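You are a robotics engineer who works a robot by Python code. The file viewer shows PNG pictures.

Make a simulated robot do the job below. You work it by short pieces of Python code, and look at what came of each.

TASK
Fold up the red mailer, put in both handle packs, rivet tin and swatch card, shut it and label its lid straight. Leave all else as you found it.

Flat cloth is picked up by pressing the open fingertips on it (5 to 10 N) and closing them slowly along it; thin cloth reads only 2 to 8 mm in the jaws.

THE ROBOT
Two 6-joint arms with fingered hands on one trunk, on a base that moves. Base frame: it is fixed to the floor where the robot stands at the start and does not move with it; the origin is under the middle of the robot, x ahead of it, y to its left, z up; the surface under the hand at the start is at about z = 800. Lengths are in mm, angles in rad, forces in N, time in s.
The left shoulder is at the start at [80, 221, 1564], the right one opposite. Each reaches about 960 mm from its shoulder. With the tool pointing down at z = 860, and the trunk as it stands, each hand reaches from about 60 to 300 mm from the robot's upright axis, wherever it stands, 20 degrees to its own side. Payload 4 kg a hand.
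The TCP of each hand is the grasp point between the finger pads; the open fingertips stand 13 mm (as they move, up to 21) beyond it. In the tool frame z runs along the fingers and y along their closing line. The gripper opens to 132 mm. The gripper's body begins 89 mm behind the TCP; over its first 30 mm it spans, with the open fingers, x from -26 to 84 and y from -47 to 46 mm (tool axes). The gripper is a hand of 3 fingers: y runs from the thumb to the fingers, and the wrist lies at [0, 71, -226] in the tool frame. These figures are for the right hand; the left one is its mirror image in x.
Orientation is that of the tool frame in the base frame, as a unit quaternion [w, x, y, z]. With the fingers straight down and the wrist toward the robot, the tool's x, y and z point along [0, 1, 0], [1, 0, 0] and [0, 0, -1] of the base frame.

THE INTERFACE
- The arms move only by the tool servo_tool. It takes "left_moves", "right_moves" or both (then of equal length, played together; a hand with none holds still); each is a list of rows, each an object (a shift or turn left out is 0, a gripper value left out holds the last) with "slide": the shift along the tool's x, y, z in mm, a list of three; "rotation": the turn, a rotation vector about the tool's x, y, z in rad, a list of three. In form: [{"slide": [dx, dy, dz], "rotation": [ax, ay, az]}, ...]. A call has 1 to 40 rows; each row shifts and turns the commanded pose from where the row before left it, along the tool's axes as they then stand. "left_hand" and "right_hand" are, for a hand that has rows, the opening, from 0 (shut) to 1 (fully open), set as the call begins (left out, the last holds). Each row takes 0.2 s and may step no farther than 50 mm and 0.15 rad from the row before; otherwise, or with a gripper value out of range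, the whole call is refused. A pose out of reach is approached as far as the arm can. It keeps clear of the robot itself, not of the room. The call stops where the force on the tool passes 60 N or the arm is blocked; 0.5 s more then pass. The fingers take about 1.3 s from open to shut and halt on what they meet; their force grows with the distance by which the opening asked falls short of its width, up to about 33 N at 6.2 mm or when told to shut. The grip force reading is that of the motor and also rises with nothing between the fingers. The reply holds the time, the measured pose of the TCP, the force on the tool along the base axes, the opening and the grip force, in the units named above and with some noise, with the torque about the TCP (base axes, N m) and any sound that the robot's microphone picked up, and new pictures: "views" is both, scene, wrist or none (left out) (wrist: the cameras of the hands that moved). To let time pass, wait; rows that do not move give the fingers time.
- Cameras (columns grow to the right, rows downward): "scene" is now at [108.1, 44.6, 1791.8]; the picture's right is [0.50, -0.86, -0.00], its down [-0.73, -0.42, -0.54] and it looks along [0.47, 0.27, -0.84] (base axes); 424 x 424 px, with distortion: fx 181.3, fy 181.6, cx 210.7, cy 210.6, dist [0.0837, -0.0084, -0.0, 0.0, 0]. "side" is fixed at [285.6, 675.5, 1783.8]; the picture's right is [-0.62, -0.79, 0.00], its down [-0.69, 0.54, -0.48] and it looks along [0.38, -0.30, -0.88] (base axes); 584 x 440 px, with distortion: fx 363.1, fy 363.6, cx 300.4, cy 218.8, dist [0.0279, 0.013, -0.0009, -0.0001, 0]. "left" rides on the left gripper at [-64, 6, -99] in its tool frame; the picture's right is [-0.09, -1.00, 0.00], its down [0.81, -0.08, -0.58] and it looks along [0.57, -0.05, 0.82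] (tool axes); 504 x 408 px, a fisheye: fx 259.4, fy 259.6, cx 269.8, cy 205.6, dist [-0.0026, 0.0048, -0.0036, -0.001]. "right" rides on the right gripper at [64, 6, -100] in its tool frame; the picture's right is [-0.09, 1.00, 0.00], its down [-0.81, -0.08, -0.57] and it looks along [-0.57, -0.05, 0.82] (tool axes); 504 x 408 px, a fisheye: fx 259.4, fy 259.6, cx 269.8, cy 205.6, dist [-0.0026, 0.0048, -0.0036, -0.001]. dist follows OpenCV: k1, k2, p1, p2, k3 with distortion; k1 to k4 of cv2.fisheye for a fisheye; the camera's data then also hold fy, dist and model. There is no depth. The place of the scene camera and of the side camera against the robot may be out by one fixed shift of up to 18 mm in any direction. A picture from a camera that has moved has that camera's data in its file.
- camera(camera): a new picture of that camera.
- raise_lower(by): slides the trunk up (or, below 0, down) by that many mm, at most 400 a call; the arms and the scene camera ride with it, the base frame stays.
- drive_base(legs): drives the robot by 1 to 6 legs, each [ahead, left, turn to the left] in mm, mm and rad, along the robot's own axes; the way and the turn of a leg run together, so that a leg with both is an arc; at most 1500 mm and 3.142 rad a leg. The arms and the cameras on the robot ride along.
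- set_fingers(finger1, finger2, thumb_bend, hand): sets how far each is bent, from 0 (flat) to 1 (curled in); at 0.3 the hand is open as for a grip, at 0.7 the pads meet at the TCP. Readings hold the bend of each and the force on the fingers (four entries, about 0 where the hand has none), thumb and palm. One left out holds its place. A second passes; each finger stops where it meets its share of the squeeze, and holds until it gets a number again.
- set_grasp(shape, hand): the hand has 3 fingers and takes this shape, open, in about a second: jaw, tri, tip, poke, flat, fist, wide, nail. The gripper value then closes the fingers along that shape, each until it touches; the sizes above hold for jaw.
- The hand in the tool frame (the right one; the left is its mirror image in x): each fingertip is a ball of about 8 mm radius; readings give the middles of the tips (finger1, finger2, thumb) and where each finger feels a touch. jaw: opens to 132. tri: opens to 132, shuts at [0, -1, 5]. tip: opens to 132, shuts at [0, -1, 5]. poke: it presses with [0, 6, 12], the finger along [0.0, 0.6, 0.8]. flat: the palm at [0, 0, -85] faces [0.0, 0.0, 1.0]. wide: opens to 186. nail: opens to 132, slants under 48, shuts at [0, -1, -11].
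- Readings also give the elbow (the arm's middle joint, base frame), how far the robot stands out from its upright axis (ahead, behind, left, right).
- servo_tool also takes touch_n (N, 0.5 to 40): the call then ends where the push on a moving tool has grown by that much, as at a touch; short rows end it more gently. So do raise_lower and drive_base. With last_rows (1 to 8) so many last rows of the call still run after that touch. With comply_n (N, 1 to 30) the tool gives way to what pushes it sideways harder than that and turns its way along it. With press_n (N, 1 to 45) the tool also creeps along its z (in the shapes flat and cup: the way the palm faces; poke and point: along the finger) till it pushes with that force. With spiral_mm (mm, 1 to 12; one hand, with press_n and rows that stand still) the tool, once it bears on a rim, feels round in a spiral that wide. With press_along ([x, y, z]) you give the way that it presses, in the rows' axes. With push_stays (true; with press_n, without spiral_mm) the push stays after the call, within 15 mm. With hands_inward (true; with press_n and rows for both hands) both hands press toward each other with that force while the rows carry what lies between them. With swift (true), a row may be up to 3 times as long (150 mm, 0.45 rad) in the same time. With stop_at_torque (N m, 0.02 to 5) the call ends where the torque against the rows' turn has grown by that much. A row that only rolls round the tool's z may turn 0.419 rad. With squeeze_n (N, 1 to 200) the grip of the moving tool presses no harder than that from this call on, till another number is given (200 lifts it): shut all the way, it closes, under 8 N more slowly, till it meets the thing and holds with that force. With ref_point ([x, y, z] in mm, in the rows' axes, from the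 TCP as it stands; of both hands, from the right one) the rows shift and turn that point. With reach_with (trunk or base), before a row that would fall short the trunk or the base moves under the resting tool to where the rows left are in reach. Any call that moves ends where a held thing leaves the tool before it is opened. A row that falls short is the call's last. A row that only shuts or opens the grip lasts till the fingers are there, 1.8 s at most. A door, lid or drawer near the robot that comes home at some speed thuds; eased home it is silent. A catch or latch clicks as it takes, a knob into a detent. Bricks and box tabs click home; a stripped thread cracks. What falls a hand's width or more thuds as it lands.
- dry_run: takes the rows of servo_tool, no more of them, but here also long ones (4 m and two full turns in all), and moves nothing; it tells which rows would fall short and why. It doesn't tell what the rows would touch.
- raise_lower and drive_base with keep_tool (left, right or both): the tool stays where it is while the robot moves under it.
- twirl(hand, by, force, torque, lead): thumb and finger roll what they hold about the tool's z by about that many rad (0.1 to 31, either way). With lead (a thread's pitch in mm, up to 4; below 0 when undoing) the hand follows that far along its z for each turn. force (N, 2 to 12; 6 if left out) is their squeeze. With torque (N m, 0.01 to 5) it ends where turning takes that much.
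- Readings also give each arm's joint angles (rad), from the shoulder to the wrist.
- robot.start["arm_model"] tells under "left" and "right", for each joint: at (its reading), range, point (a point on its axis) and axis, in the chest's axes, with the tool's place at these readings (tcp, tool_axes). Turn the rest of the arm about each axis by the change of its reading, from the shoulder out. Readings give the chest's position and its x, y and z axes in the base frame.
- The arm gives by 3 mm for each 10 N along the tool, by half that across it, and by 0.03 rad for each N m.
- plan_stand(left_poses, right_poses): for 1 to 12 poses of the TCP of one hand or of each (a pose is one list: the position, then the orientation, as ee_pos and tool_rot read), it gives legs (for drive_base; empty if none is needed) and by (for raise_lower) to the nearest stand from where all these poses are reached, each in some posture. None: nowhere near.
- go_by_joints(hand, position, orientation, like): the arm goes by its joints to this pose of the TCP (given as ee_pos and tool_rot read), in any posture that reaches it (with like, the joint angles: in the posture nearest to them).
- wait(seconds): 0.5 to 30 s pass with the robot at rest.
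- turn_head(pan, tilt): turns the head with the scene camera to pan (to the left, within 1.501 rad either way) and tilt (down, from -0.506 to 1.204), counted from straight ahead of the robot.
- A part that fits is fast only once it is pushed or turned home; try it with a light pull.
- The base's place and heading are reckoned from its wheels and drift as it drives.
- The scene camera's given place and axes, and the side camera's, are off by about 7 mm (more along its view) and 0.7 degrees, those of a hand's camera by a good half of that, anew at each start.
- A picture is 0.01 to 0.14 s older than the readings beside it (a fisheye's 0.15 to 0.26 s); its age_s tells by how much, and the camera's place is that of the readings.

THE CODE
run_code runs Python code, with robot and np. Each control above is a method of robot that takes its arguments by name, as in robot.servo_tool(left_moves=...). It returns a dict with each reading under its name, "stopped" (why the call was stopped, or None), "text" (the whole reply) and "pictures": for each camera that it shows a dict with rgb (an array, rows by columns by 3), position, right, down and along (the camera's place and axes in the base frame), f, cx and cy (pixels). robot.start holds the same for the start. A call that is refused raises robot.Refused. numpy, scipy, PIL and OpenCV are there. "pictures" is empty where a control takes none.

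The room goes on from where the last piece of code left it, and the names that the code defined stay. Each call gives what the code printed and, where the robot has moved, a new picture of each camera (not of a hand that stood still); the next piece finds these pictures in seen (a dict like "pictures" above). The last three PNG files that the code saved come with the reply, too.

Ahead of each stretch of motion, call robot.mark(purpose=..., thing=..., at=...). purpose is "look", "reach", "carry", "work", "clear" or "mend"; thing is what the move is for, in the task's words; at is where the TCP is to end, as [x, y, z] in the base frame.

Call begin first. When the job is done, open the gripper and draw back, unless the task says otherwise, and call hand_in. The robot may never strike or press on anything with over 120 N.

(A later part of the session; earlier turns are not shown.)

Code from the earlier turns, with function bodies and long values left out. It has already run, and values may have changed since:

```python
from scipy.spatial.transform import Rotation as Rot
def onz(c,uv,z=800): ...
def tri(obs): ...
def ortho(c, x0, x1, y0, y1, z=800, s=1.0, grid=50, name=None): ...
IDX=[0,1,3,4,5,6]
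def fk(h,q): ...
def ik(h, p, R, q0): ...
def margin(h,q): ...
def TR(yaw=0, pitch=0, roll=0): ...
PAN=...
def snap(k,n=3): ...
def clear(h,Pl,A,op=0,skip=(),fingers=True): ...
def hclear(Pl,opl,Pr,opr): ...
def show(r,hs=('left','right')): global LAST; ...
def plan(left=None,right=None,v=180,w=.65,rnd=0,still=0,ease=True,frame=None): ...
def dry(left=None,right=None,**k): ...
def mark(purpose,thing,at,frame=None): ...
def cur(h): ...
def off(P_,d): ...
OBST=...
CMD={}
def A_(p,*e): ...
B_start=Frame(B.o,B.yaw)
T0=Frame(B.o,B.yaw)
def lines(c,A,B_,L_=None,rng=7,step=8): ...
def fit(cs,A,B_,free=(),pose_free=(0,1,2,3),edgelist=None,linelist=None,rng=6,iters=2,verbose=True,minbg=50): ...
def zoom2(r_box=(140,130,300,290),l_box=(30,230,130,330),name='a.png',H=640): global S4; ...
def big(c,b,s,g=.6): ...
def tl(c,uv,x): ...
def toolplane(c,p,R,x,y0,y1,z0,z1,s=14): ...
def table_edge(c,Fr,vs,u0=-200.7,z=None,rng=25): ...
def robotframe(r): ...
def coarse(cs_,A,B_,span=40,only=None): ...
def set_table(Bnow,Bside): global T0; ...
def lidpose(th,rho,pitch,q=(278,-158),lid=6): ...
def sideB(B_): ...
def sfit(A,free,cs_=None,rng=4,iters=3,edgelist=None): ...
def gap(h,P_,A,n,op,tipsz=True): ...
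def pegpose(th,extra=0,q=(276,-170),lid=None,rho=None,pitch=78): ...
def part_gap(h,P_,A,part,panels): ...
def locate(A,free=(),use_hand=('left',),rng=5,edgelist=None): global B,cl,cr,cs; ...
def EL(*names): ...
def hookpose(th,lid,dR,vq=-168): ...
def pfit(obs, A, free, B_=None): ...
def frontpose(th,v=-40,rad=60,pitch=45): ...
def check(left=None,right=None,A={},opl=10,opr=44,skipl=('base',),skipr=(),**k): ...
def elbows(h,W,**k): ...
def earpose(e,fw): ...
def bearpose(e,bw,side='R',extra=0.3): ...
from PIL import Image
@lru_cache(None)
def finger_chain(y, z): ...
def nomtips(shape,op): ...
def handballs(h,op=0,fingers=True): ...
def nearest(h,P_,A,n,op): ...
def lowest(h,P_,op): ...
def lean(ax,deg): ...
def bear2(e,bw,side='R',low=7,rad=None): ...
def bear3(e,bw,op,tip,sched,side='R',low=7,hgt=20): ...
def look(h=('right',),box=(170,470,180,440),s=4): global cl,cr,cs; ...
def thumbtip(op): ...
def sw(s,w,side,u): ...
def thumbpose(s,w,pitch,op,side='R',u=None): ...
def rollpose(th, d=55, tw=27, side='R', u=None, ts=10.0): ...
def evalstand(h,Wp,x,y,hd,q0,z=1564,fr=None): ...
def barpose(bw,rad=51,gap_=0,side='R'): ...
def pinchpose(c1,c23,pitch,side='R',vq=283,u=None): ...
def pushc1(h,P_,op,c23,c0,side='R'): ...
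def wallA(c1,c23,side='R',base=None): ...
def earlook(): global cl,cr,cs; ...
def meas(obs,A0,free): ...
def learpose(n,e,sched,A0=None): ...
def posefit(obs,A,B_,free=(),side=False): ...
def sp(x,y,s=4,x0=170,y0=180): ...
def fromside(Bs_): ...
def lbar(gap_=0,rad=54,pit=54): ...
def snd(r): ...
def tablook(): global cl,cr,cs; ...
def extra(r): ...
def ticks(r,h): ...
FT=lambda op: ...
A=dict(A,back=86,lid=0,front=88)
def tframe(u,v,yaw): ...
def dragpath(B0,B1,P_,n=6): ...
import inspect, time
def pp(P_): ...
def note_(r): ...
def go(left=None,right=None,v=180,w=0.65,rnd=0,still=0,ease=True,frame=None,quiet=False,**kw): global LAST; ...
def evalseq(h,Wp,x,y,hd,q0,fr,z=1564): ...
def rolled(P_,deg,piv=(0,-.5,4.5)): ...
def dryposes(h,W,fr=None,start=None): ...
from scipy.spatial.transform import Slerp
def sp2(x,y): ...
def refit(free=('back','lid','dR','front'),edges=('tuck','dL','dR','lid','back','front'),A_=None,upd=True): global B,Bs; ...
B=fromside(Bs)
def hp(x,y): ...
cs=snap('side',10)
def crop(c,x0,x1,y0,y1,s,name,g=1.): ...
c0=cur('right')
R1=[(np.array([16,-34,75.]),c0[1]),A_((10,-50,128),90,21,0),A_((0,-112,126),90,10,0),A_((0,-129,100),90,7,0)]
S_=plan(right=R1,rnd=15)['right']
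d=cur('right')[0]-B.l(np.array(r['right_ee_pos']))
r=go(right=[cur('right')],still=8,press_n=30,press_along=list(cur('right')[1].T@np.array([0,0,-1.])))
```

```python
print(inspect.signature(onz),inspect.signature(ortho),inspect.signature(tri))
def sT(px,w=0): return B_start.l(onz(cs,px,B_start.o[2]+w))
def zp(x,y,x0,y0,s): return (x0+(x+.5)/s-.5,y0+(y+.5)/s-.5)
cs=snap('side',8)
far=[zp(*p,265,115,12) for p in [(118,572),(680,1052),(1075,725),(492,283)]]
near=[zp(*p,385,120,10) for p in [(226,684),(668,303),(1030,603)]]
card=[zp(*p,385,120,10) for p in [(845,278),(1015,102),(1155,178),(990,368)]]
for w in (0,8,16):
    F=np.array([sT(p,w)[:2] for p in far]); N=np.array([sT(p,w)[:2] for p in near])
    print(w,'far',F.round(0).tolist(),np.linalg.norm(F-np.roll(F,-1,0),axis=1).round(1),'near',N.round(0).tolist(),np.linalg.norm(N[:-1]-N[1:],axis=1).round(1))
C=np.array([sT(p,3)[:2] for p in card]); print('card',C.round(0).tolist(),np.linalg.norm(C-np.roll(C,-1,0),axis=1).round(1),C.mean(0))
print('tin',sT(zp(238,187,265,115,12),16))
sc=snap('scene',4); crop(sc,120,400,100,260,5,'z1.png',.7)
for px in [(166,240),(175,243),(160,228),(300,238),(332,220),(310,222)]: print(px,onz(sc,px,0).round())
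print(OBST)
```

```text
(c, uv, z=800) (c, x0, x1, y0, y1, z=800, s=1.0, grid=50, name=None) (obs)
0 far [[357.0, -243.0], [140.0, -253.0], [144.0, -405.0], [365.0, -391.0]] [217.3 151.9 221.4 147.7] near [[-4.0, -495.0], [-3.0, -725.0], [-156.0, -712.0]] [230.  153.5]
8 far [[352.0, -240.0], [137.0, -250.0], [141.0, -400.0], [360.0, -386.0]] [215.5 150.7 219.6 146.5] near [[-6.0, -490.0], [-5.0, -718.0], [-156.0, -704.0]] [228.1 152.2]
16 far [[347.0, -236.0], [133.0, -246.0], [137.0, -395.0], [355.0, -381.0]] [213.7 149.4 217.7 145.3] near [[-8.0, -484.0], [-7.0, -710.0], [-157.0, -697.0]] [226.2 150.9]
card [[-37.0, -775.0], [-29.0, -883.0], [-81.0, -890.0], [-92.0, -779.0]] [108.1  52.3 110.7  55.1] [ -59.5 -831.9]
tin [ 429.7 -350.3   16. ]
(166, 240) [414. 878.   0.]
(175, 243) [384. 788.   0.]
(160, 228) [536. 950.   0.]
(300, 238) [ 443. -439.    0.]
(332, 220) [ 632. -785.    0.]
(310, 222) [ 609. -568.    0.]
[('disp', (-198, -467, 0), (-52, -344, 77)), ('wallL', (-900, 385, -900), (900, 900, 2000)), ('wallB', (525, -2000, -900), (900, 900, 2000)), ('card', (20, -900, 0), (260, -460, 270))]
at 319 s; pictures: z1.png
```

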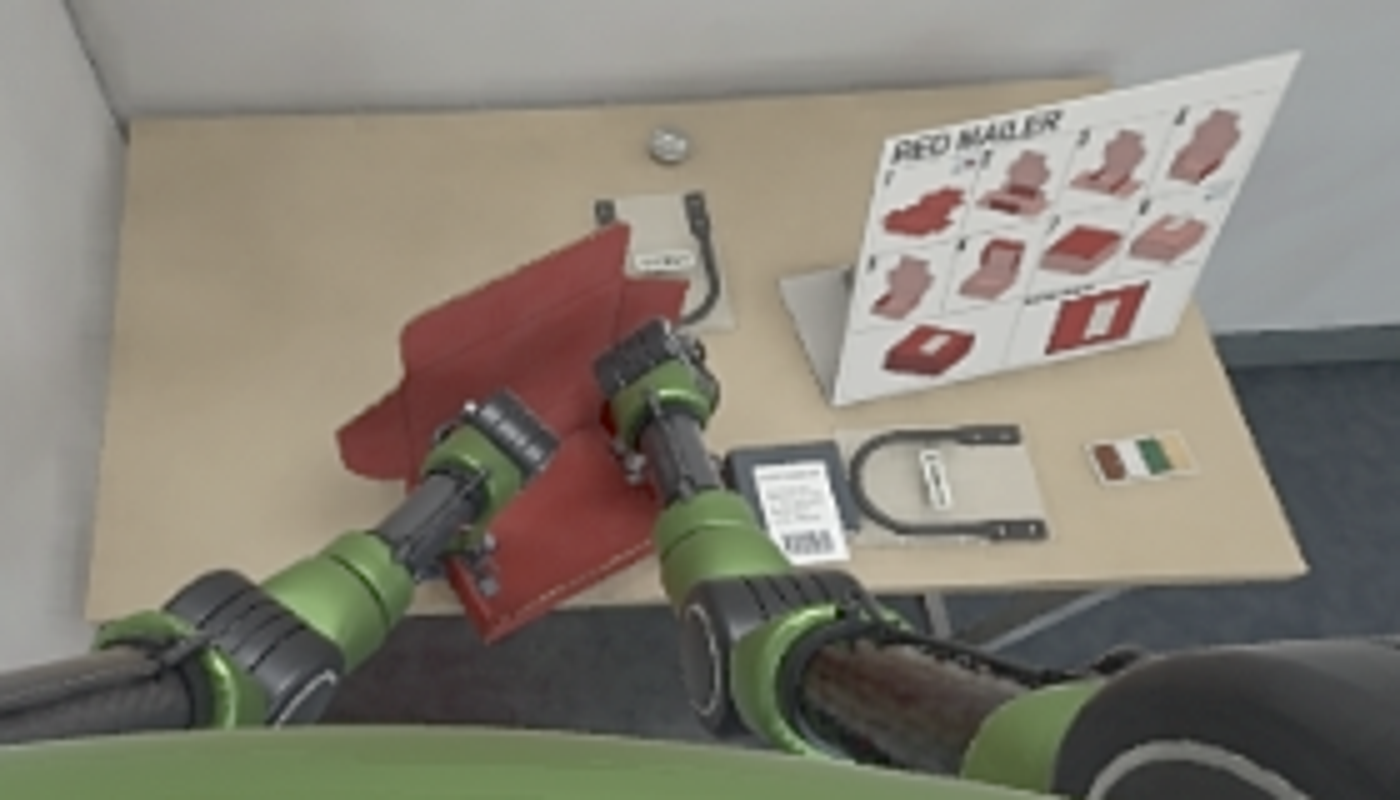

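```python
SEED={'right':[[-0.3,0.0,0,1.4,0,-1.5,a] for a in (-2.6,-1.3,0,1.3,2.6)]+[[0.3,0.4,0,1.0,b,-1.2,a] for a in (-2,0,2) for b in (-1,1)],
      'left':[[0.3,0.0,0,1.4,0,-1.5,a] for a in (-2.6,-1.3,0,1.3,2.6)]+[[-0.3,0.4,0,1.0,b,-1.2,a] for a in (-2,0,2) for b in (-1,1)]}
def wrapq(q): 
    q=q.copy(); q[IDX]=(q[IDX]+np.pi)%(2*np.pi)-np.pi; return q
def bestik(h,P_,x,y,z=1564,hd=0,fr=None,seeds=None):
    Rz=Rot.from_euler('z',hd,degrees=True).as_matrix(); ch=np.array([x,y,z]); p,R=(fr or T0).pose(*P_); best=(-9,None,None,None)
    for s in seeds or SEED[h][:5]:
        q,ok=ik(h,Rz.T@(p-ch),Rz.T@R,s)
        if not ok: continue
        q=wrapq(q); m,j=margin(h,q)
        if q[5]>0: continue
        if m>best[0]:
            e=fk(h,q)[2][3]; best=(round(float(m),2),j,round(max(e[0]+30,abs(e[1])-200)),q.round(2).tolist())
    return best
tests={'near0':A_((-80,-603,12),0,0),'near180':A_((-80,-603,12),180,0),'far90':A_((250,-322,12),93,0),'far-90':A_((250,-322,12),-87,0),
 'tin':A_((430,-350,12),90,10,-20),'tin0':A_((430,-350,12),0,25),'tin180':A_((430,-350,12),180,-15),'sw0':A_((-60,-832,6),5,0),'sw180':A_((-60,-832,6),185,0),
 'box0':A_((-50,-70,45),0,25),'box0hi':A_((-50,-70,140),0,25),'box180':A_((-50,-70,45),180,-25),'box180hi':A_((-50,-70,140),180,-25)}
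for st in [(150,200,1564),(200,200,1480),(200,100,1480),(120,250,1450)]:
    print(st)
    for n,P_ in tests.items(): print('   ',n,bestik('right',P_,*st))
```

```text
(150, 200, 1564)
    near0 (0.11, 5, 154, [0.26, 0.03, 0.0, 1.19, -0.21, -1.89, -0.31])
    near180 (0.71, 6, 36, [0.45, -0.31, 0.0, 1.52, 0.54, -0.65, 2.29])
    far90 (-9, None, None, None)
    far-90 (-9, None, None, None)
    tin (-9, None, None, None)
    tin0 (-9, None, None, None)
    tin180 (-9, None, None, None)
    sw0 (-9, None, None, None)
    sw180 (0.92, 0, 171, [0.95, 0.2, 0.0, 0.96, 0.77, -0.96, 1.66])
    box0 (0.67, 5, 203, [-1.06, 0.45, 0.0, 0.74, 0.23, -1.34, 0.93])
    box0hi (0.32, 5, 185, [-1.06, 0.34, 0.0, 1.21, 0.22, -1.69, 1.01])
    box180 (0.57, 0, 151, [-1.3, 0.37, 0.0, 0.67, -1.32, -1.09, -1.17])
    box180hi (0.57, 0, 136, [-1.3, 0.2, 0.0, 1.22, -1.16, -1.22, -1.57])
(200, 200, 1480)
    near0 (-0.14, 5, 80, [0.3, -0.17, 0.0, 1.66, -0.27, -2.14, -0.43])
    near180 (0.65, 1, -17, [0.57, -0.5, 0.0, 1.91, 0.51, -0.88, 2.29])
    far90 (-9, None, None, None)
    far-90 (0.41, 3, 368, [-0.24, 0.7, 0.0, 0.44, 0.77, -1.16, 1.37])
    tin (-9, None, None, None)
    tin0 (-9, None, None, None)
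    tin180 (-9, None, None, None)
    sw0 (0.16, 5, 194, [0.76, 0.23, 0.0, 1.19, -0.56, -1.85, -0.94])
    sw180 (0.75, 5, 129, [1.06, 0.02, 0.0, 1.45, 0.68, -1.26, 1.8])
    box0 (0.35, 5, 163, [-1.15, 0.27, 0.0, 1.27, 0.24, -1.66, 1.1])
    box0hi (0.08, 5, 163, [-1.15, 0.27, 0.0, 1.54, 0.25, -1.93, 1.17])
    box180 (0.45, 0, 123, [-1.41, 0.18, 0.0, 1.22, -1.16, -1.31, -1.5])
    box180hi (0.46, 0, 121, [-1.41, 0.14, 0.0, 1.54, -1.11, -1.43, -1.77])
(200, 100, 1480)
    near0 (-0.18, 5, 65, [-0.02, -0.21, 0.0, 1.7, -0.02, -2.19, -0.03])
    near180 (-0.06, 6, 22, [0.0, -0.57, 0.0, 1.94, 0.05, -0.68, 3.06])
    far90 (-9, None, None, None)
    far-90 (-9, None, None, None)
    tin (-9, None, None, None)
    tin0 (-9, None, None, None)
    tin180 (-9, None, None, None)
    sw0 (0.02, 5, 153, [0.58, 0.05, 0.0, 1.42, -0.48, -1.98, -0.8])
    sw180 (0.85, 5, 83, [0.89, -0.2, 0.0, 1.67, 0.64, -1.16, 1.94])
    box0 (0.55, 5, 191, [-1.22, 0.61, 0.0, 0.73, 0.24, -1.45, 1.12])
    box0hi (0.24, 5, 184, [-1.22, 0.55, 0.0, 1.12, 0.25, -1.77, 1.2])
    box180 (0.43, 0, 135, [-1.44, 0.55, 0.0, 0.65, -1.21, -1.26, -1.3])
    box180hi (0.43, 0, 131, [-1.44, 0.43, 0.0, 1.13, -1.13, -1.4, -1.65])
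(120, 250, 1450)
    near0 (-0.19, 5, 163, [0.36, 0.06, 0.0, 1.51, -0.33, -2.2, -0.52])
    near180 (0.61, 6, 53, [0.57, -0.27, 0.0, 1.83, 0.45, -1.02, 2.39])
    far90 (-9, None, None, None)
    far-90 (-9, None, None, None)
    tin (-9, None, None, None)
    tin0 (-9, None, None, None)
    tin180 (-9, None, None, None)
    sw0 (0.2, 5, 271, [0.73, 0.53, 0.0, 0.82, -0.53, -1.81, -0.87])
    sw180 (0.79, 5, 181, [0.96, 0.25, 0.0, 1.25, 0.65, -1.22, 1.9])
    box0 (0.21, 5, 183, [-0.95, 0.25, 0.0, 1.38, 0.21, -1.8, 0.93])
    box0hi (-0.05, 5, 187, [-0.95, 0.28, 0.0, 1.62, 0.23, -2.06, 0.99])
    box180 (0.67, 0, 131, [-1.2, 0.08, 0.0, 1.43, -1.12, -1.16, -1.7])
    box180hi (0.67, 0, 130, [-1.2, 0.07, 0.0, 1.72, -1.03, -1.29, -1.96])
at 319 s; pictures: none, as the robot has not moved
```

```python
import itertools
def TRt(yaw,tilt,az):  # hand with closing line at yaw, z tilted by 'tilt' toward azimuth az
    return lean((np.sin(np.radians(az)),-np.cos(np.radians(az)),0),tilt)@TR(yaw,0,0)
print(TRt(180,20,0)[:,2].round(2))
G={'near':[A_((-80,-603,12),0,8),A_((-80,-603,12),180,-8)],
   'far':[(np.array([250,-322,12.]),TRt(y,t,0)) for y in (93,-87) for t in (0,)],
   'tin':[(np.array([430,-350,12.]),TRt(y,20,0)) for y in (180,120,240)],
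   'sw':[A_((-60,-832,6),5,0),A_((-60,-832,6),185,0)],
   'box0':[A_((-50,-70,120),0,25)],'box180':[A_((-50,-70,120),180,-25)]}
t0=time.time()
S3=[SEED['right'][i] for i in (1,3,4)]
for (x,y,hd) in [(250,200,0),(250,280,0),(300,280,0),(250,150,20),(300,120,30),(220,230,10)]:
    print((x,y,hd))
    for n,Ps in G.items():
        o=[]
        for z in (1564,1480,1400,1320):
            b=[bestik('right',P_,x,y,z,hd,seeds=S3) for P_ in Ps]
            k=int(np.argmax([bb[0] if (bb[2] or 0)>15 else -5 for bb in b])); o.append((k,)+b[k][:3])
        print('   ',n,o)
print(time.time()-t0)
```

```text
[ 0.3  0.  -0.9]
(250, 200, 0)
    near [(0, 0.26, 5, 36), (0, 0.03, 5, 12), (0, -0.19, 5, 6), (0, -0.42, 5, 17)]
    far [(0, -9, None, None), (1, 0.71, 5, 291), (1, 0.51, 5, 273), (1, 0.33, 5, 276)]
    tin [(0, -9, None, None), (0, -9, None, None), (2, 0.71, 3, 350), (2, 1.05, 3, 335)]
    sw [(1, 0.69, 0, 127), (1, 0.67, 5, 116), (1, 0.49, 5, 113), (1, 0.31, 5, 117)]
    box0 [(0, 0.38, 5, 144), (0, 0.14, 5, 144), (0, -0.08, 5, 149), (0, -0.28, 5, 159)]
    box180 [(0, 0.34, 0, 111), (0, 0.34, 0, 110), (0, 0.34, 0, 110), (0, 0.3, 5, 111)]
(250, 280, 0)
    near [(1, 0.68, 0, 68), (1, 0.69, 0, 56), (1, 0.46, 3, 50), (1, 0.23, 3, 52)]
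    far [(0, -9, None, None), (1, 0.59, 5, 279), (1, 0.39, 5, 263), (1, 0.22, 5, 267)]
    tin [(0, -9, None, None), (0, 0.28, 3, 370), (2, 0.8, 3, 340), (2, 0.96, 5, 328)]
    sw [(1, 0.62, 0, 159), (1, 0.62, 0, 139), (1, 0.47, 5, 135), (1, 0.29, 5, 138)]
    box0 [(0, 0.31, 5, 122), (0, 0.07, 5, 123), (0, -0.15, 5, 131), (0, -0.37, 5, 146)]
    box180 [(0, 0.35, 0, 107), (0, 0.35, 0, 107), (0, 0.35, 0, 107), (0, 0.29, 5, 109)]
(300, 280, 0)
    near [(1, 0.43, 0, 91), (1, 0.43, 0, 87), (1, 0.43, 0, 84), (1, 0.21, 3, 85)]
    far [(1, 0.74, 3, 265), (1, 0.54, 5, 223), (1, 0.36, 5, 213), (1, 0.18, 5, 222)]
    tin [(0, -9, None, None), (2, 0.7, 3, 314), (2, 1.08, 5, 282), (2, 0.9, 5, 279)]
    sw [(0, 0.59, 5, 192), (1, 0.51, 0, 125), (1, 0.39, 5, 123), (1, 0.22, 5, 125)]
    box0 [(0, 0.34, 5, 113), (0, 0.1, 5, 114), (0, -0.12, 5, 120), (0, -0.35, 5, 130)]
    box180 [(0, 0.21, 0, 105), (0, 0.21, 0, 106), (0, 0.21, 0, 105), (0, 0.18, 5, 103)]
(250, 150, 20)
    near [(0, 0.35, 5, 20), (1, -0.02, 0, 174), (1, -0.01, 0, 180), (1, -0.01, 0, 183)]
    far [(1, 0.75, 3, 264), (1, 0.67, 5, 222), (1, 0.49, 5, 212), (1, 0.31, 5, 221)]
    tin [(0, -9, None, None), (0, 0.78, 3, 290), (2, 1.09, 6, 275), (2, 0.93, 6, 273)]
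    sw [(0, 0.45, 5, 121), (0, 0.23, 5, 114), (1, 0.15, 0, 108), (1, 0.15, 0, 106)]
    box0 [(0, 0.41, 5, 161), (0, 0.17, 5, 161), (0, -0.04, 5, 169), (0, -0.25, 5, 184)]
    box180 [(0, 0.47, 5, 133), (0, 0.35, 5, 129), (0, 0.26, 5, 130), (0, 0.18, 5, 135)]
(300, 120, 30)
    near [(0, 0.43, 0, 82), (0, 0.36, 5, 77), (0, 0.18, 5, 74), (0, -0.02, 5, 73)]
    far [(1, 0.89, 5, 174), (1, 0.68, 5, 144), (1, 0.5, 5, 138), (1, 0.32, 5, 151)]
    tin [(2, 0.65, 3, 263), (2, 1.15, 3, 209), (2, 0.97, 6, 194), (2, 0.83, 6, 198)]
    sw [(0, 0.17, 0, 104), (0, 0.17, 0, 107), (0, 0.16, 5, 108), (0, -0.01, 5, 107)]
    box0 [(0, 0.45, 5, 159), (0, 0.21, 5, 158), (0, -0.0, 5, 167), (0, -0.21, 5, 182)]
    box180 [(0, 0.33, 5, 138), (0, 0.2, 5, 133), (0, 0.11, 5, 134), (0, 0.04, 5, 139)]
(220, 230, 10)
    near [(1, 0.55, 0, 74), (1, 0.55, 0, 66), (1, 0.41, 3, 61), (1, 0.17, 3, 61)]
    far [(0, -9, None, None), (1, 0.63, 5, 277), (1, 0.43, 5, 261), (1, 0.26, 5, 266)]
    tin [(0, -9, None, None), (0, 0.29, 3, 372), (2, 0.83, 3, 335), (2, 0.99, 5, 324)]
    sw [(0, 0.51, 5, 181), (1, 0.45, 0, 117), (1, 0.45, 0, 115), (1, 0.28, 5, 117)]
    box0 [(0, 0.34, 5, 142), (0, 0.1, 5, 142), (0, -0.12, 5, 152), (0, -0.34, 5, 169)]
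    box180 [(0, 0.5, 0, 117), (0, 0.47, 5, 114), (0, 0.37, 5, 116), (0, 0.28, 5, 121)]
3.8763177394866943
at 319 s; pictures: none, as the robot has not moved
```

```python
def camT(c,side):
    # camera expressed in the table frame T0
    F=B_start if side else T0; c2=dict(c); Rz=Rot.from_euler('z',-F.yaw,degrees=True).as_matrix()
    c2['position']=F.l(np.array(c['position'],float))
    for k in ('right','down','along'): c2[k]=Rz@np.array(c[k],float)
    return c2
cT=camT(cs,True); scT=camT(sc,False)
def scp(x,y): return zp(x,y,120,100,5)
def sz3(x,y): return zp(x,y,370,15,8)
pts={'cardTL':(sz3(50,664),scp(888,137)),'cardTR':(sz3(642,44),scp(1304,50)),'cardBL':(sz3(250,1330),scp(837,407)),'cardBR':(sz3(730,738),scp(1172,337)),
     'footL':(zp(1042,455,265,115,12),scp(779,277)),'tin':(zp(238,187,265,115,12),scp(669,143)),'sw0':(card[0],scp(1085,444)),'sw2':(card[2],scp(1199,474)),
     'packN1':(near[1],scp(1026,420)),'packN2':(near[2],scp(1054,541))}
for n,(a,b) in pts.items():
    print(n,np.round(tri([(cT,a),(scT,b)])[0] if isinstance(tri([(cT,a),(scT,b)]),tuple) else tri([(cT,a),(scT,b)]),0), 'side@0',onz(cT,a,0).round(),'scene@0',onz(scT,b,0).round())
```

```text
cardTL [ 191. -494.  245.] side@0 [ 335. -717.   -0.] scene@0 [ 443. -663.    0.]
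cardTR [ 268. -928.  242.] side@0 [  435. -1286.     0.] scene@0 [  543. -1239.     0.]
cardBL [  37. -524.  -26.] side@0 [  27. -501.    0.] scene@0 [  25. -514.    0.]
cardBR [ 109. -946.  -24.] side@0 [  97. -911.    0.] scene@0 [  98. -930.    0.]
footL [ 223. -476.   -8.] side@0 [ 215. -465.    0.] scene@0 [ 222. -478.    0.]
tin [ 434. -355.   15.] side@0 [ 441. -359.    0.] scene@0 [ 454. -364.    0.]
sw0 [ -29. -809.  -28.] side@0 [ -36. -778.    0.] scene@0 [ -42. -788.    0.]
sw2 [ -75. -926.  -29.] side@0 [ -80. -893.    0.] scene@0 [ -88. -899.    0.]
packN1 [   2. -741.  -15.] side@0 [  -3. -725.    0.] scene@0 [  -6. -730.    0.]
packN2 [-153. -737.  -27.] side@0 [-156. -712.    0.] scene@0 [-163. -717.    0.]
at 319 s; pictures: none, as the robot has not moved
```

```python
def p7(P_,fr=None):
    p,R=(fr or T0).pose(*P_); q=Rot.from_matrix(R).as_quat(); return [float(a) for a in np.r_[p,q[3],q[:3]]]
bu,bv=-20,-40
keyp={'near':A_((-80,-590,12),0,6),'nearhi':A_((-80,-590,115),0,12),'mid':A_((-70,-300,125),0,20),'boxhi':A_((bu-10,bv,135),0,25),'box':A_((bu,bv,45),0,25),
 'far':A_((235,-322,12),93,4),'farhi':A_((200,-355,120),93,4),'farmid':A_((-60,-350,125),70,12),'tin':(np.array([432,-353,12.]),TRt(120,20,0)),'sw':A_((-60,-840,6),5,0)}
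r_=robot.plan_stand(right_poses=[p7(P_) for P_ in keyp.values()]); print(r_['text'])
for st in [(300,280,1540,0),(330,300,1564,0),(300,250,1540,10),(330,220,1564,20),(350,280,1564,10),(280,300,1500,0)]:
    print(st,{n:bestik('right',P_,*st,seeds=S3+[SEED['right'][2]])[:3] for n,P_ in keyp.items()})
```

```text
legs: None
by: None
(300, 280, 1540, 0) {'near': (0.28, 5, 45), 'nearhi': (0.12, 5, 23), 'mid': (0.21, 5, 154), 'boxhi': (0.23, 5, 123), 'box': (0.49, 5, 129), 'far': (0.54, 5, 240), 'farhi': (0.25, 5, 170), 'farmid': (0.06, 5, 121), 'tin': (-9, None, None), 'sw': (0.51, 5, 186)}
(330, 300, 1564, 0) {'near': (0.41, 5, 57), 'nearhi': (0.25, 5, 40), 'mid': (0.34, 5, 184), 'boxhi': (0.31, 5, 114), 'box': (0.55, 0, 120), 'far': (0.59, 5, 214), 'farhi': (0.3, 5, 139), 'farmid': (0.18, 5, 139), 'tin': (-9, None, None), 'sw': (0.58, 3, 194)}
(300, 250, 1540, 10) {'near': (0.34, 5, 44), 'nearhi': (0.19, 5, 37), 'mid': (0.29, 5, 169), 'boxhi': (0.26, 5, 129), 'box': (0.52, 5, 136), 'far': (0.48, 5, 212), 'farhi': (0.2, 5, 143), 'farmid': (0.03, 5, 138), 'tin': (-9, None, None), 'sw': (0.5, 5, 141)}
(330, 220, 1564, 20) {'near': (0.41, 0, 90), 'nearhi': (0.26, 0, 112), 'mid': (0.48, 3, 196), 'boxhi': (0.37, 5, 130), 'box': (0.63, 5, 140), 'far': (0.46, 5, 169), 'farhi': (0.19, 5, 92), 'farmid': (0.09, 5, 187), 'tin': (0.55, 3, 287), 'sw': (0.27, 0, 124)}
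(350, 280, 1564, 10) {'near': (0.53, 5, 77), 'nearhi': (0.38, 5, 84), 'mid': (0.43, 1, 227), 'boxhi': (0.34, 5, 113), 'box': (0.57, 0, 119), 'far': (0.52, 5, 162), 'farhi': (0.26, 5, 89), 'farmid': (0.16, 5, 194), 'tin': (0.55, 3, 286), 'sw': (0.45, 0, 173)}
(280, 300, 1500, 0) {'near': (0.16, 5, 55), 'nearhi': (-0.01, 5, 41), 'mid': (0.06, 5, 134), 'boxhi': (0.1, 5, 124), 'box': (0.35, 5, 126), 'far': (0.47, 5, 238), 'farhi': (0.19, 5, 184), 'farmid': (0.0, 5, 96), 'tin': (-9, None, None), 'sw': (0.41, 5, 193)}
at 319 s; pictures: scene, side
```

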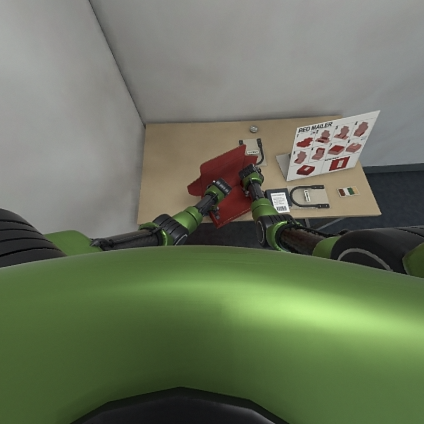

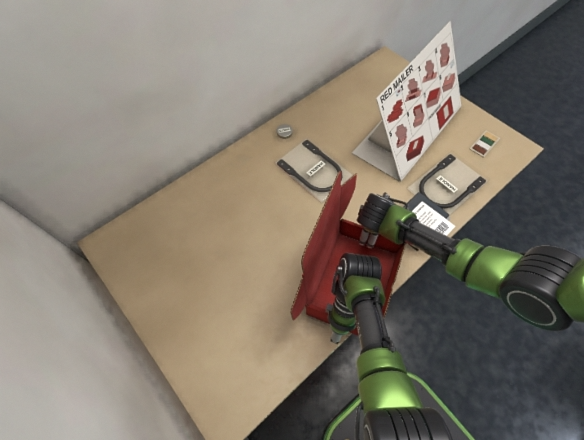

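```python
P0=robot.start['pictures']; print(P0.keys(), robot.start.get('stands out'))
Image.fromarray(np.hstack([(255*(P0[k]['rgb']/255.)**.7).astype(np.uint8) for k in ('left','right')])).resize((1764,714),Image.LANCZOS).save('z1.png')
Image.fromarray(P0['side']['rgb']).resize((1168,880),Image.LANCZOS).save('z2.png')
for ks in (['tin'],['far','box'],['near','box','sw'],['far','farhi','farmid','boxhi','box']):
    print(ks,robot.plan_stand(right_poses=[p7(keyp[k]) for k in ks])['text'])
```

```text
dict_keys(['scene', 'right', 'left', 'side']) [702.0, 290.0, 532.0, 312.0]
['tin'] legs: [[300.0, 0.0, 0.0]]
by: -400.0
['far', 'box'] legs: [[375.0, 0.0, 0.0]]
by: -100.0
['near', 'box', 'sw'] legs: [[375.0, -75.0, 0.0], [0.0, 0.0, 0.262]]
by: -200.0
['far', 'farhi', 'farmid', 'boxhi', 'box'] legs: [[300.0, 0.0, 0.0], [0.0, 0.0, 0.524]]
by: -100.0
at 319 s; pictures: scene, side, z1.png, z2.png
```

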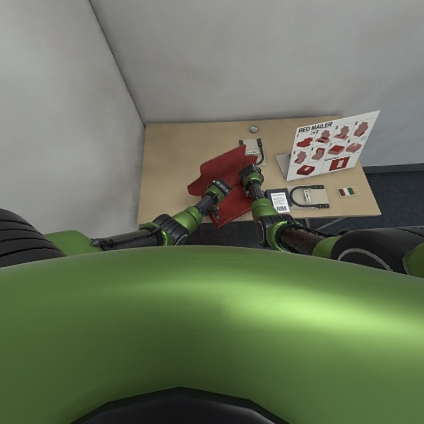

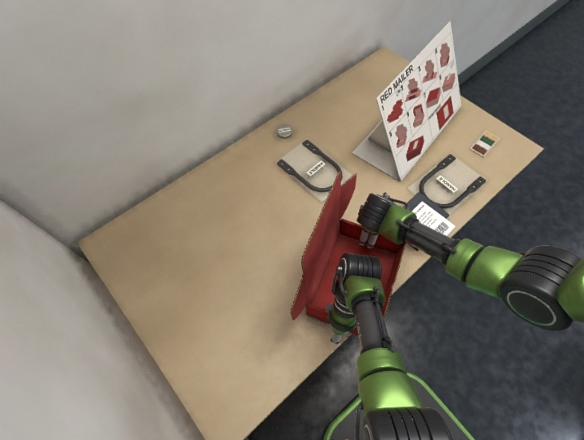

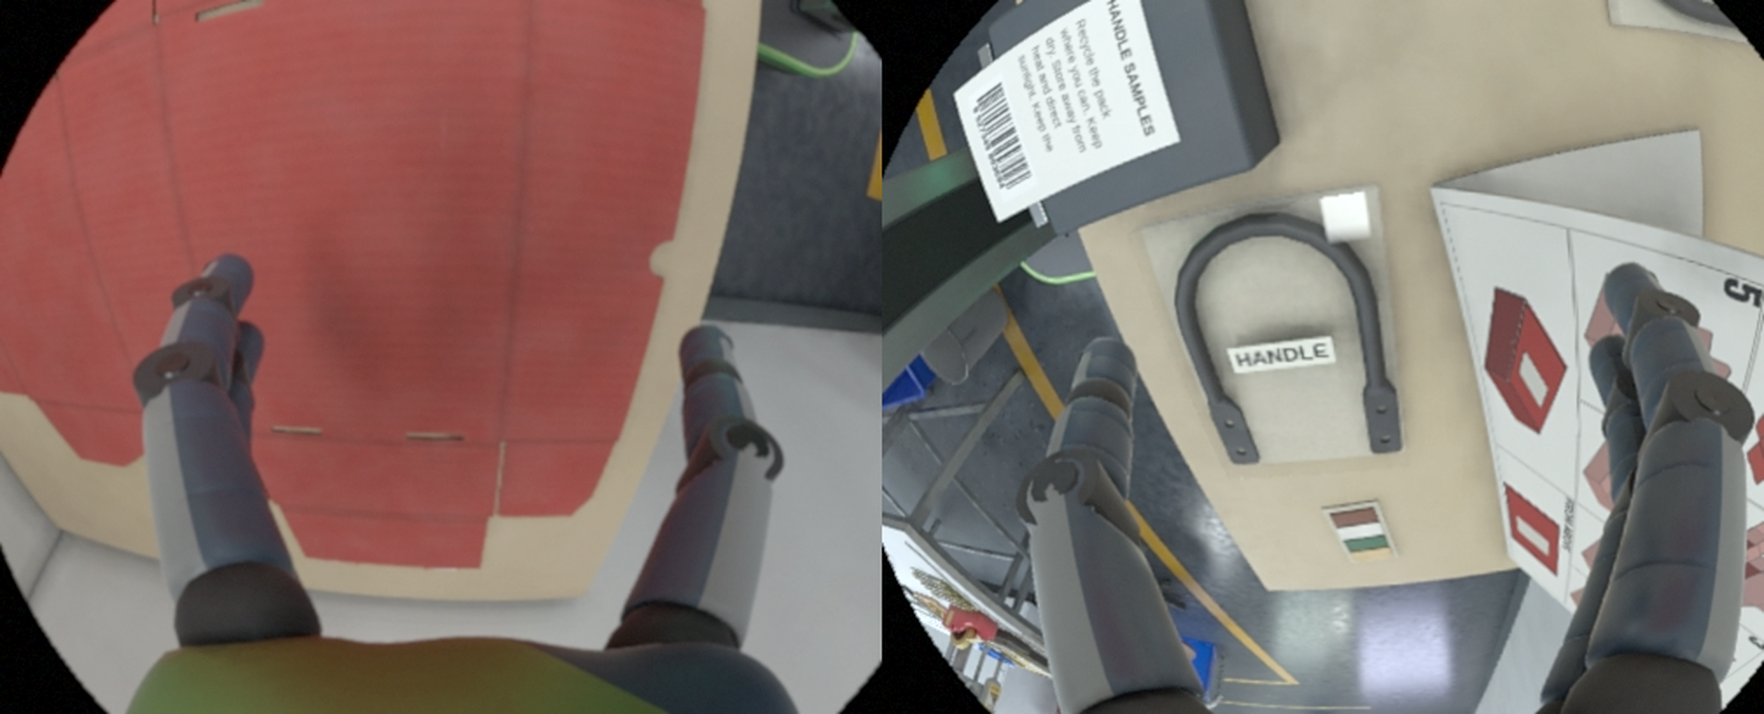

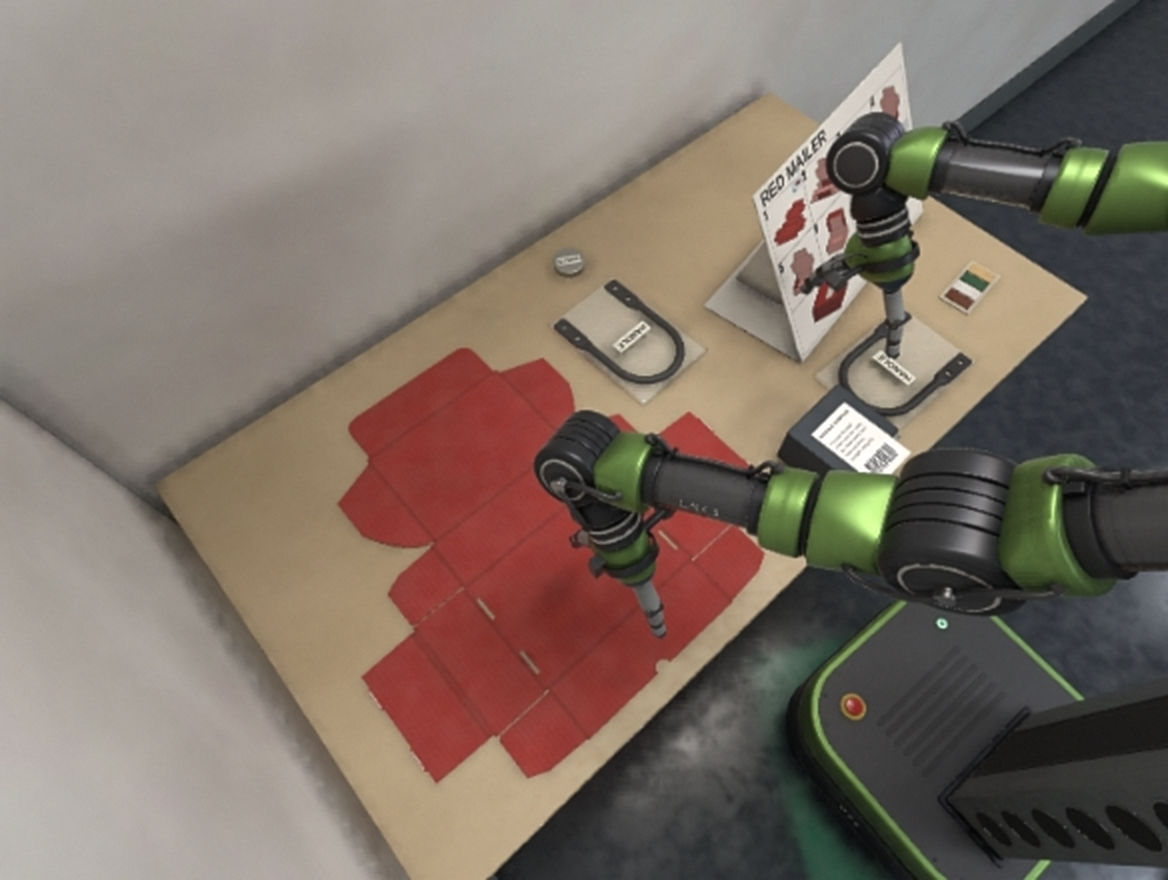

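```python
c0r=P0['right']; c0s=P0['side']
print([ (px,onz(c0s,px,200).round()) for px in [(472,401),(515,356),(499,430)]])
crop(c0r,135,320,90,335,6,'z1.png',1.0)
crop(c0r,20,240,0,150,6,'z2.png',.8)
print({k:(np.round(v,2).tolist() if k!='rgb' and not isinstance(v,str) else None) for k,v in c0r.items()})
```

```text
[((472, 401), array([-66., 110., 200.])), ((515, 356), array([ -67., -158.,  200.])), ((499, 430), array([-186.,  108.,  200.]))]
{'position': [573.3, 63.1, 1066.9], 'right': [1.0, -0.09, -0.0], 'down': [-0.07, -0.81, 0.58], 'along': [-0.05, -0.57, -0.82], 'f': 259.4, 'cx': 269.8, 'cy': 205.6, 'fy': 259.6, 'dist': [-0.0, 0.0, -0.0, -0.0], 'model': None, 'age_s': 0.19, 'rgb': None}
at 319 s; pictures: z1.png, z2.png
```

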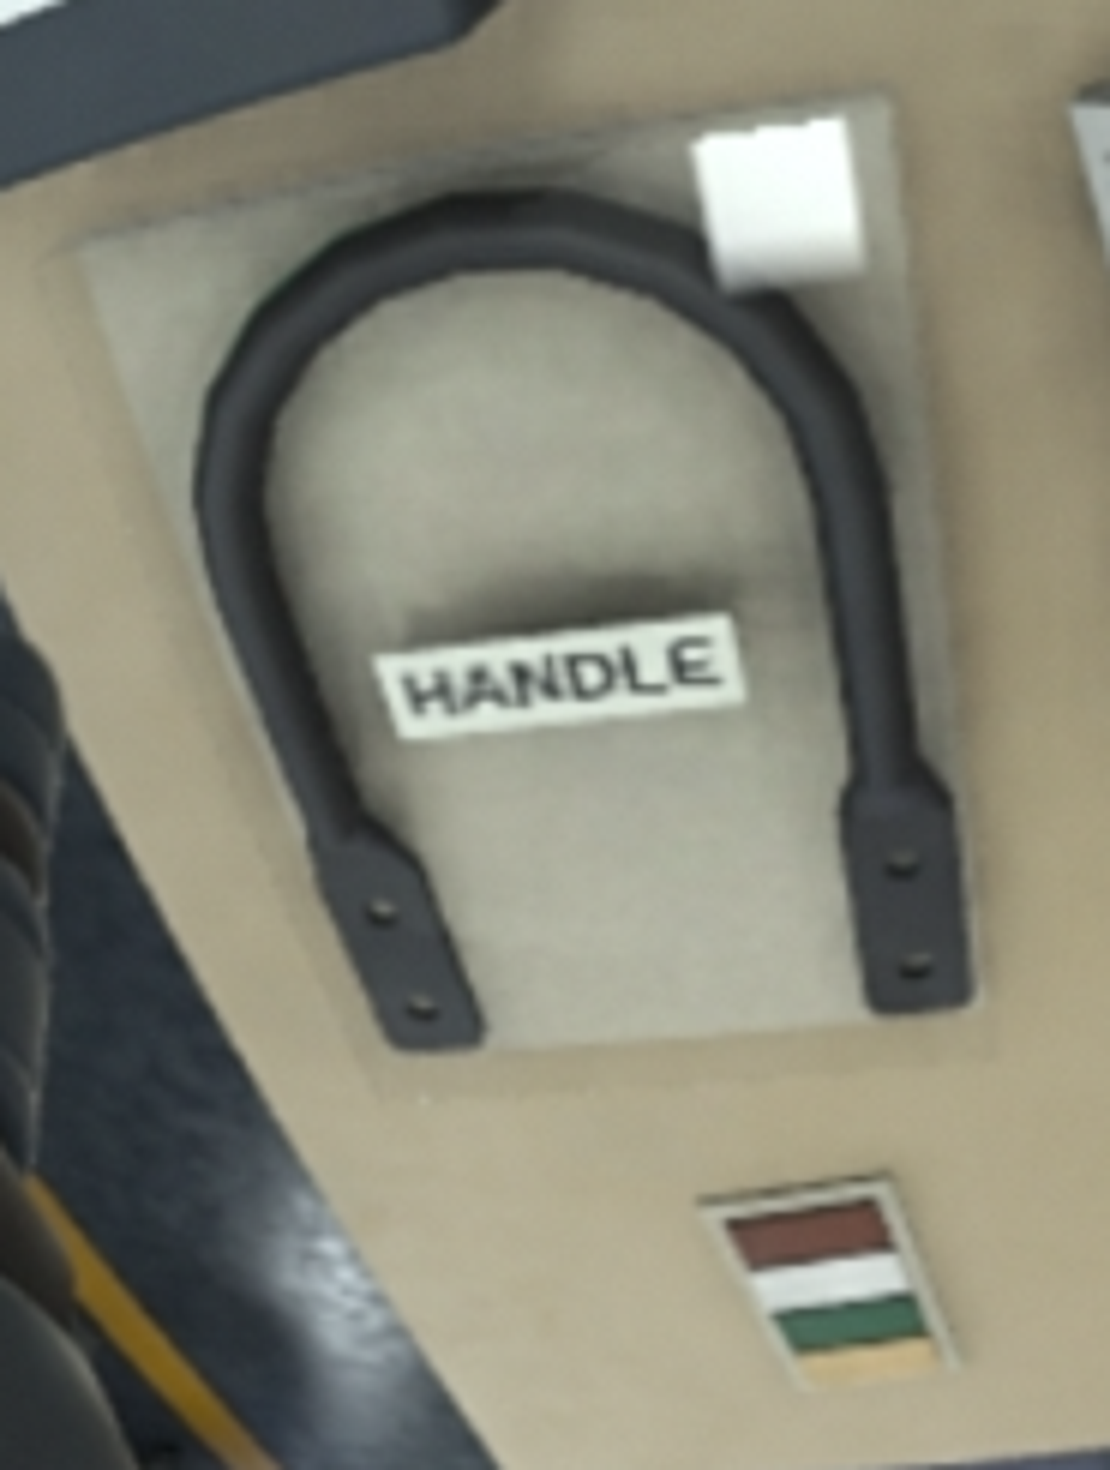

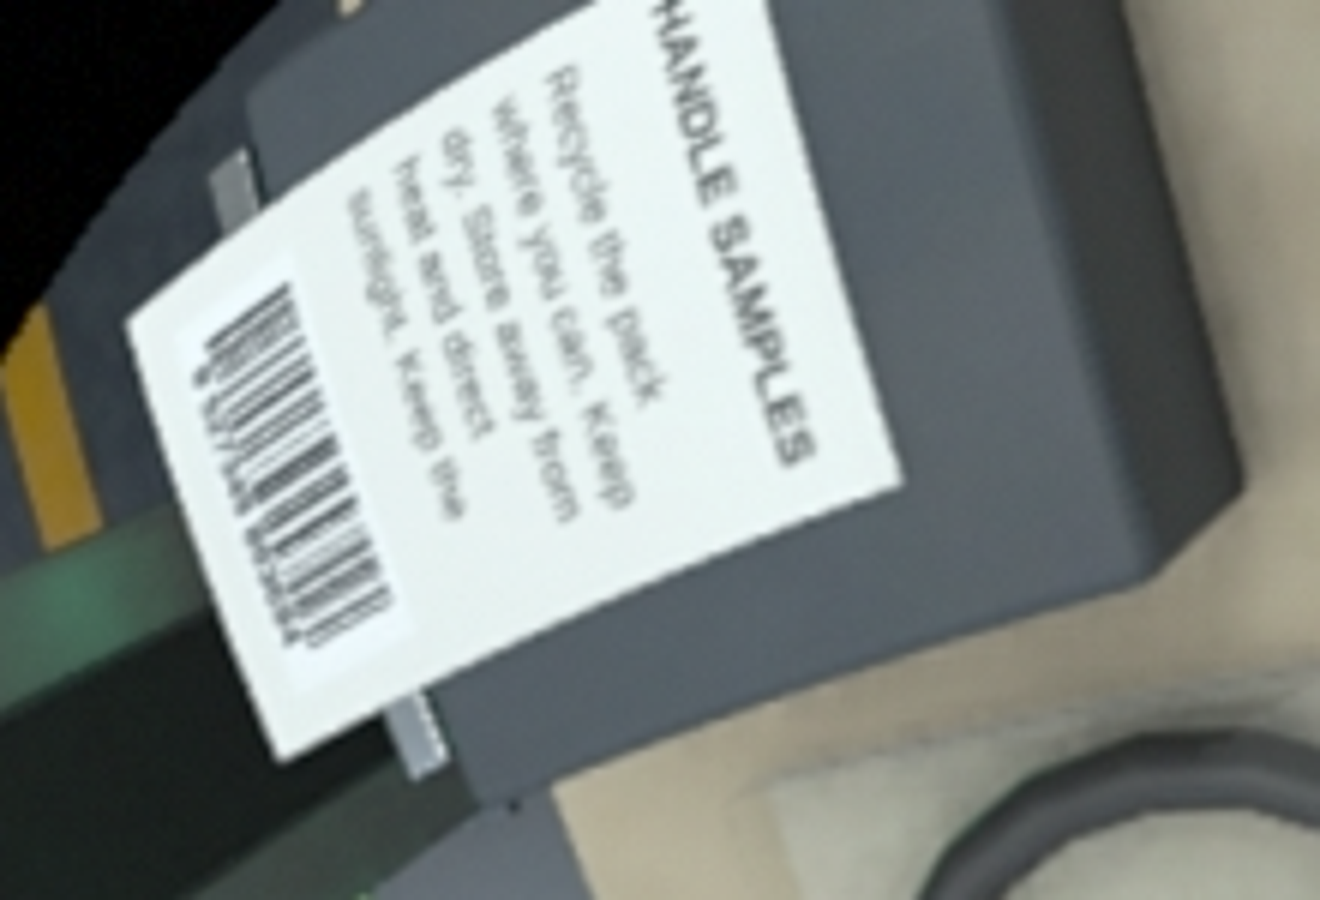

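```python
def z6(x,y): return zp(x,y,135,90,6)
bot=[(74,241),(890,97),(985,1012),(398,1050)]
Bq=np.array([onz(c0r,z6(*p),802.5) for p in bot]); print(Bq.round(1),np.linalg.norm(Bq-np.roll(Bq,-1,0),axis=1).round(1))
for z in (812,816,820,824): print(z,[onz(c0r,z6(*p),z)[:2].round(1).tolist() for p in [(40,255),(997,1060),(373,1106)]])
sw=[(697,1203),(890,1177),(965,1368),(805,1393)]
Sq=np.array([onz(c0r,z6(*p),805) for p in sw]); print(Sq.round(1),np.linalg.norm(Sq-np.roll(Sq,-1,0),axis=1).round(1))
print([B_start.l(p).round(1) for p in Bq],[B_start.l(p).round(1) for p in Sq])
def z62(x,y): return zp(x,y,20,0,6)
for z in (878,882): print([B_start.l(onz(c0r,z62(*p),z)).round(1).tolist() for p in [(125,322),(280,765),(905,487),(1140,580),(478,803),(245,95),(445,765),(412,778)]])
print(onz(c0r,z62(1245,487),802), B_start.l(onz(c0r,z62(1245,487),802)))
```

```text
[[ 426.8   -5.   802.5]
 [ 580.8    0.5  802.5]
 [ 590.  -221.6  802.5]
 [ 438.4 -224.8  802.5]] [154.  222.3 151.6 220.1]
812 [[424.2, -3.9], [592.1, -229.2], [430.0, -236.1]]
816 [[426.5, -2.8], [591.8, -224.6], [432.2, -231.4]]
820 [[428.9, -1.8], [591.5, -220.0], [434.5, -226.7]]
824 [[431.2, -0.7], [591.2, -215.5], [436.7, -222.0]]
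[[ 508.1 -291.1  805. ]
 [ 562.8 -283.5  805. ]
 [ 581.4 -392.7  805. ]
 [ 527.8 -403.7  805. ]] [ 55.2 110.8  54.7 114.4]
[array([-156.5, -489.2,   -0.6]), array([  -2.5, -493.7,   -0.6]), array([  -7.7, -715.9,   -0.6]), array([-159.1, -709.3,   -0.6])] [array([ -93.9, -780. ,    1.9]), array([ -38.8, -775.9,    1.9]), array([ -27.3, -886.1,    1.9]), array([ -81.5, -893.6,    1.9])]
[[-202.8, -366.6, 74.9], [-198.9, -445.3, 74.9], [-81.6, -439.7, 74.9], [-55.1, -458.8, 74.9], [-162.1, -462.8, 74.9], [-167.9, -345.4, 74.9], [-165.6, -455.6, 74.9], [-172.8, -455.6, 74.9]]
[[-198.6, -368.0, 78.9], [-194.8, -445.0, 78.9], [-80.0, -439.5, 78.9], [-54.0, -458.2, 78.9], [-158.8, -462.1, 78.9], [-164.4, -347.2, 78.9], [-162.2, -455.0, 78.9], [-169.3, -455.0, 78.9]]
[527.4  32.9 802. ] [ -53.6 -457.9   -1.1]
at 319 s; pictures: none, as the robot has not moved
```

```python
BF=tframe(-20,-40,0)
def interp(W,n=4):
    out=[W[0]]
    for a,b in zip(W[:-1],W[1:]):
        s=Slerp([0,1],Rot.from_matrix([a[1],b[1]]))
        for t in np.linspace(0,1,n+1)[1:]: out.append((a[0]+(b[0]-a[0])*t,s(t).as_matrix()))
    return out
def evalpath(h,W,x,y,z,hd,fr=None,seeds=None):
    fr=fr or T0; b=bestik(h,W[0],x,y,z,hd,fr,seeds or SEED[h][1:5])
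    if b[3] is None: return (-9,)
    Rz=Rot.from_euler('z',hd,degrees=True).as_matrix(); ch=np.array([x,y,z]); q=np.array(b[3]); ms=[];eb=[];jm=0
    for P_ in interp(W):
        p,R=fr.pose(*P_); q2,ok=ik(h,Rz.T@(p-ch),Rz.T@R,q); m,j=margin(h,q2); ms.append((round(float(m),2) if ok else -9,j)); jm=max(jm,np.abs(q2-q).max()); q=q2
        e=fk(h,q)[2][3]; eb.append(max(e[0]+30,abs(e[1])-200))
    return min(ms),round(min(eb)),round(float(jm),2)
boxin=[A_((bu-28,bv-10,135),0,20),A_((bu-2,bv,125),0,22),A_((bu,bv,42),0,22)]
paths={'near':[A_((-81,-602,110),-2,8),A_((-81,-602,9),-2,0),A_((-81,-602,110),-2,10),A_((-75,-330,128),0,18)]+boxin,
 'far93':[A_((248,-322,9),93,0),A_((225,-340,100),93,5),A_((30,-365,120),90,8),A_((-75,-290,130),35,16)]+boxin,
 'far-87':[A_((248,-322,9),-87,0),A_((225,-330,100),-87,5),A_((30,-355,120),-85,8),A_((-75,-290,130),-35,16)]+boxin,
 'tin':[(np.array([432,-353,12.]),TRt(120,20,0)),(np.array([380,-345,90.]),TRt(110,20,0)),A_((30,-330,120),80,12),A_((bu-20,bv-60,125),45,15),A_((bu-10,bv-40,55),45,15)],
 'sw':[A_((-60,-836,6),5,0),A_((-60,-800,110),5,10),A_((-75,-330,125),0,15),A_((bu-10,bv+40,120),0,15),A_((bu-10,bv+40,50),0,8)]}
for st in [(300,280,1564,0),(330,300,1564,0),(300,300,1564,10),(330,260,1564,15),(260,300,1564,10),(160,260,1564,0),(120,220,1564,0)]:
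    print(st,{n:evalpath('right',W,*st) for n,W in paths.items()},evalpath('right',paths['tin'][:2],st[0],st[1],1470,st[3]))
```

```text
(300, 280, 1564, 0) {'near': ((0.12, 5), -31, 0.52), 'far93': ((0.03, 5), 62, 0.41), 'far-87': ((0.26, 5), 41, 0.21), 'tin': (-9,), 'sw': ((0.11, 5), -3, 0.85)} ((0.62, 3), 252, 0.21)
(330, 300, 1564, 0) {'near': ((0.19, 5), -77, 0.65), 'far93': ((0.07, 5), 54, 0.44), 'far-87': ((0.27, 5), 32, 0.26), 'tin': (-9,), 'sw': ((0.18, 5), -48, 1.05)} ((0.69, 5), 219, 0.15)
(300, 300, 1564, 10) {'near': ((0.21, 5), -40, 0.75), 'far93': ((0.1, 5), 38, 0.45), 'far-87': ((0.27, 5), -1, 0.29), 'tin': (-9,), 'sw': ((0.21, 5), -61, 1.12)} ((0.7, 5), 212, 0.14)
(330, 260, 1564, 15) {'near': ((0.25, 1), -28, 1.25), 'far93': ((0.07, 5), 40, 0.46), 'far-87': ((0.32, 5), 13, 0.31), 'tin': ((-0.02, 5), 54, 0.41), 'sw': ((0.3, 0), -90, 1.58)} ((0.61, 5), 177, 0.12)
(260, 300, 1564, 10) {'near': ((0.14, 5), -33, 0.54), 'far93': ((0.07, 5), 36, 0.41), 'far-87': ((0.24, 5), 4, 0.24), 'tin': (-9,), 'sw': (-9,)} ((0.69, 3), 251, 0.19)
(160, 260, 1564, 0) {'near': ((-0.04, 5), 36, 0.27), 'far93': (-9,), 'far-87': (-9,), 'tin': (-9,), 'sw': (-9,)} (-9,)
(120, 220, 1564, 0) {'near': ((-9, 3), 79, 0.27), 'far93': (-9,), 'far-87': (-9,), 'tin': (-9,), 'sw': (-9,)} (-9,)
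at 319 s; pictures: none, as the robot has not moved
```

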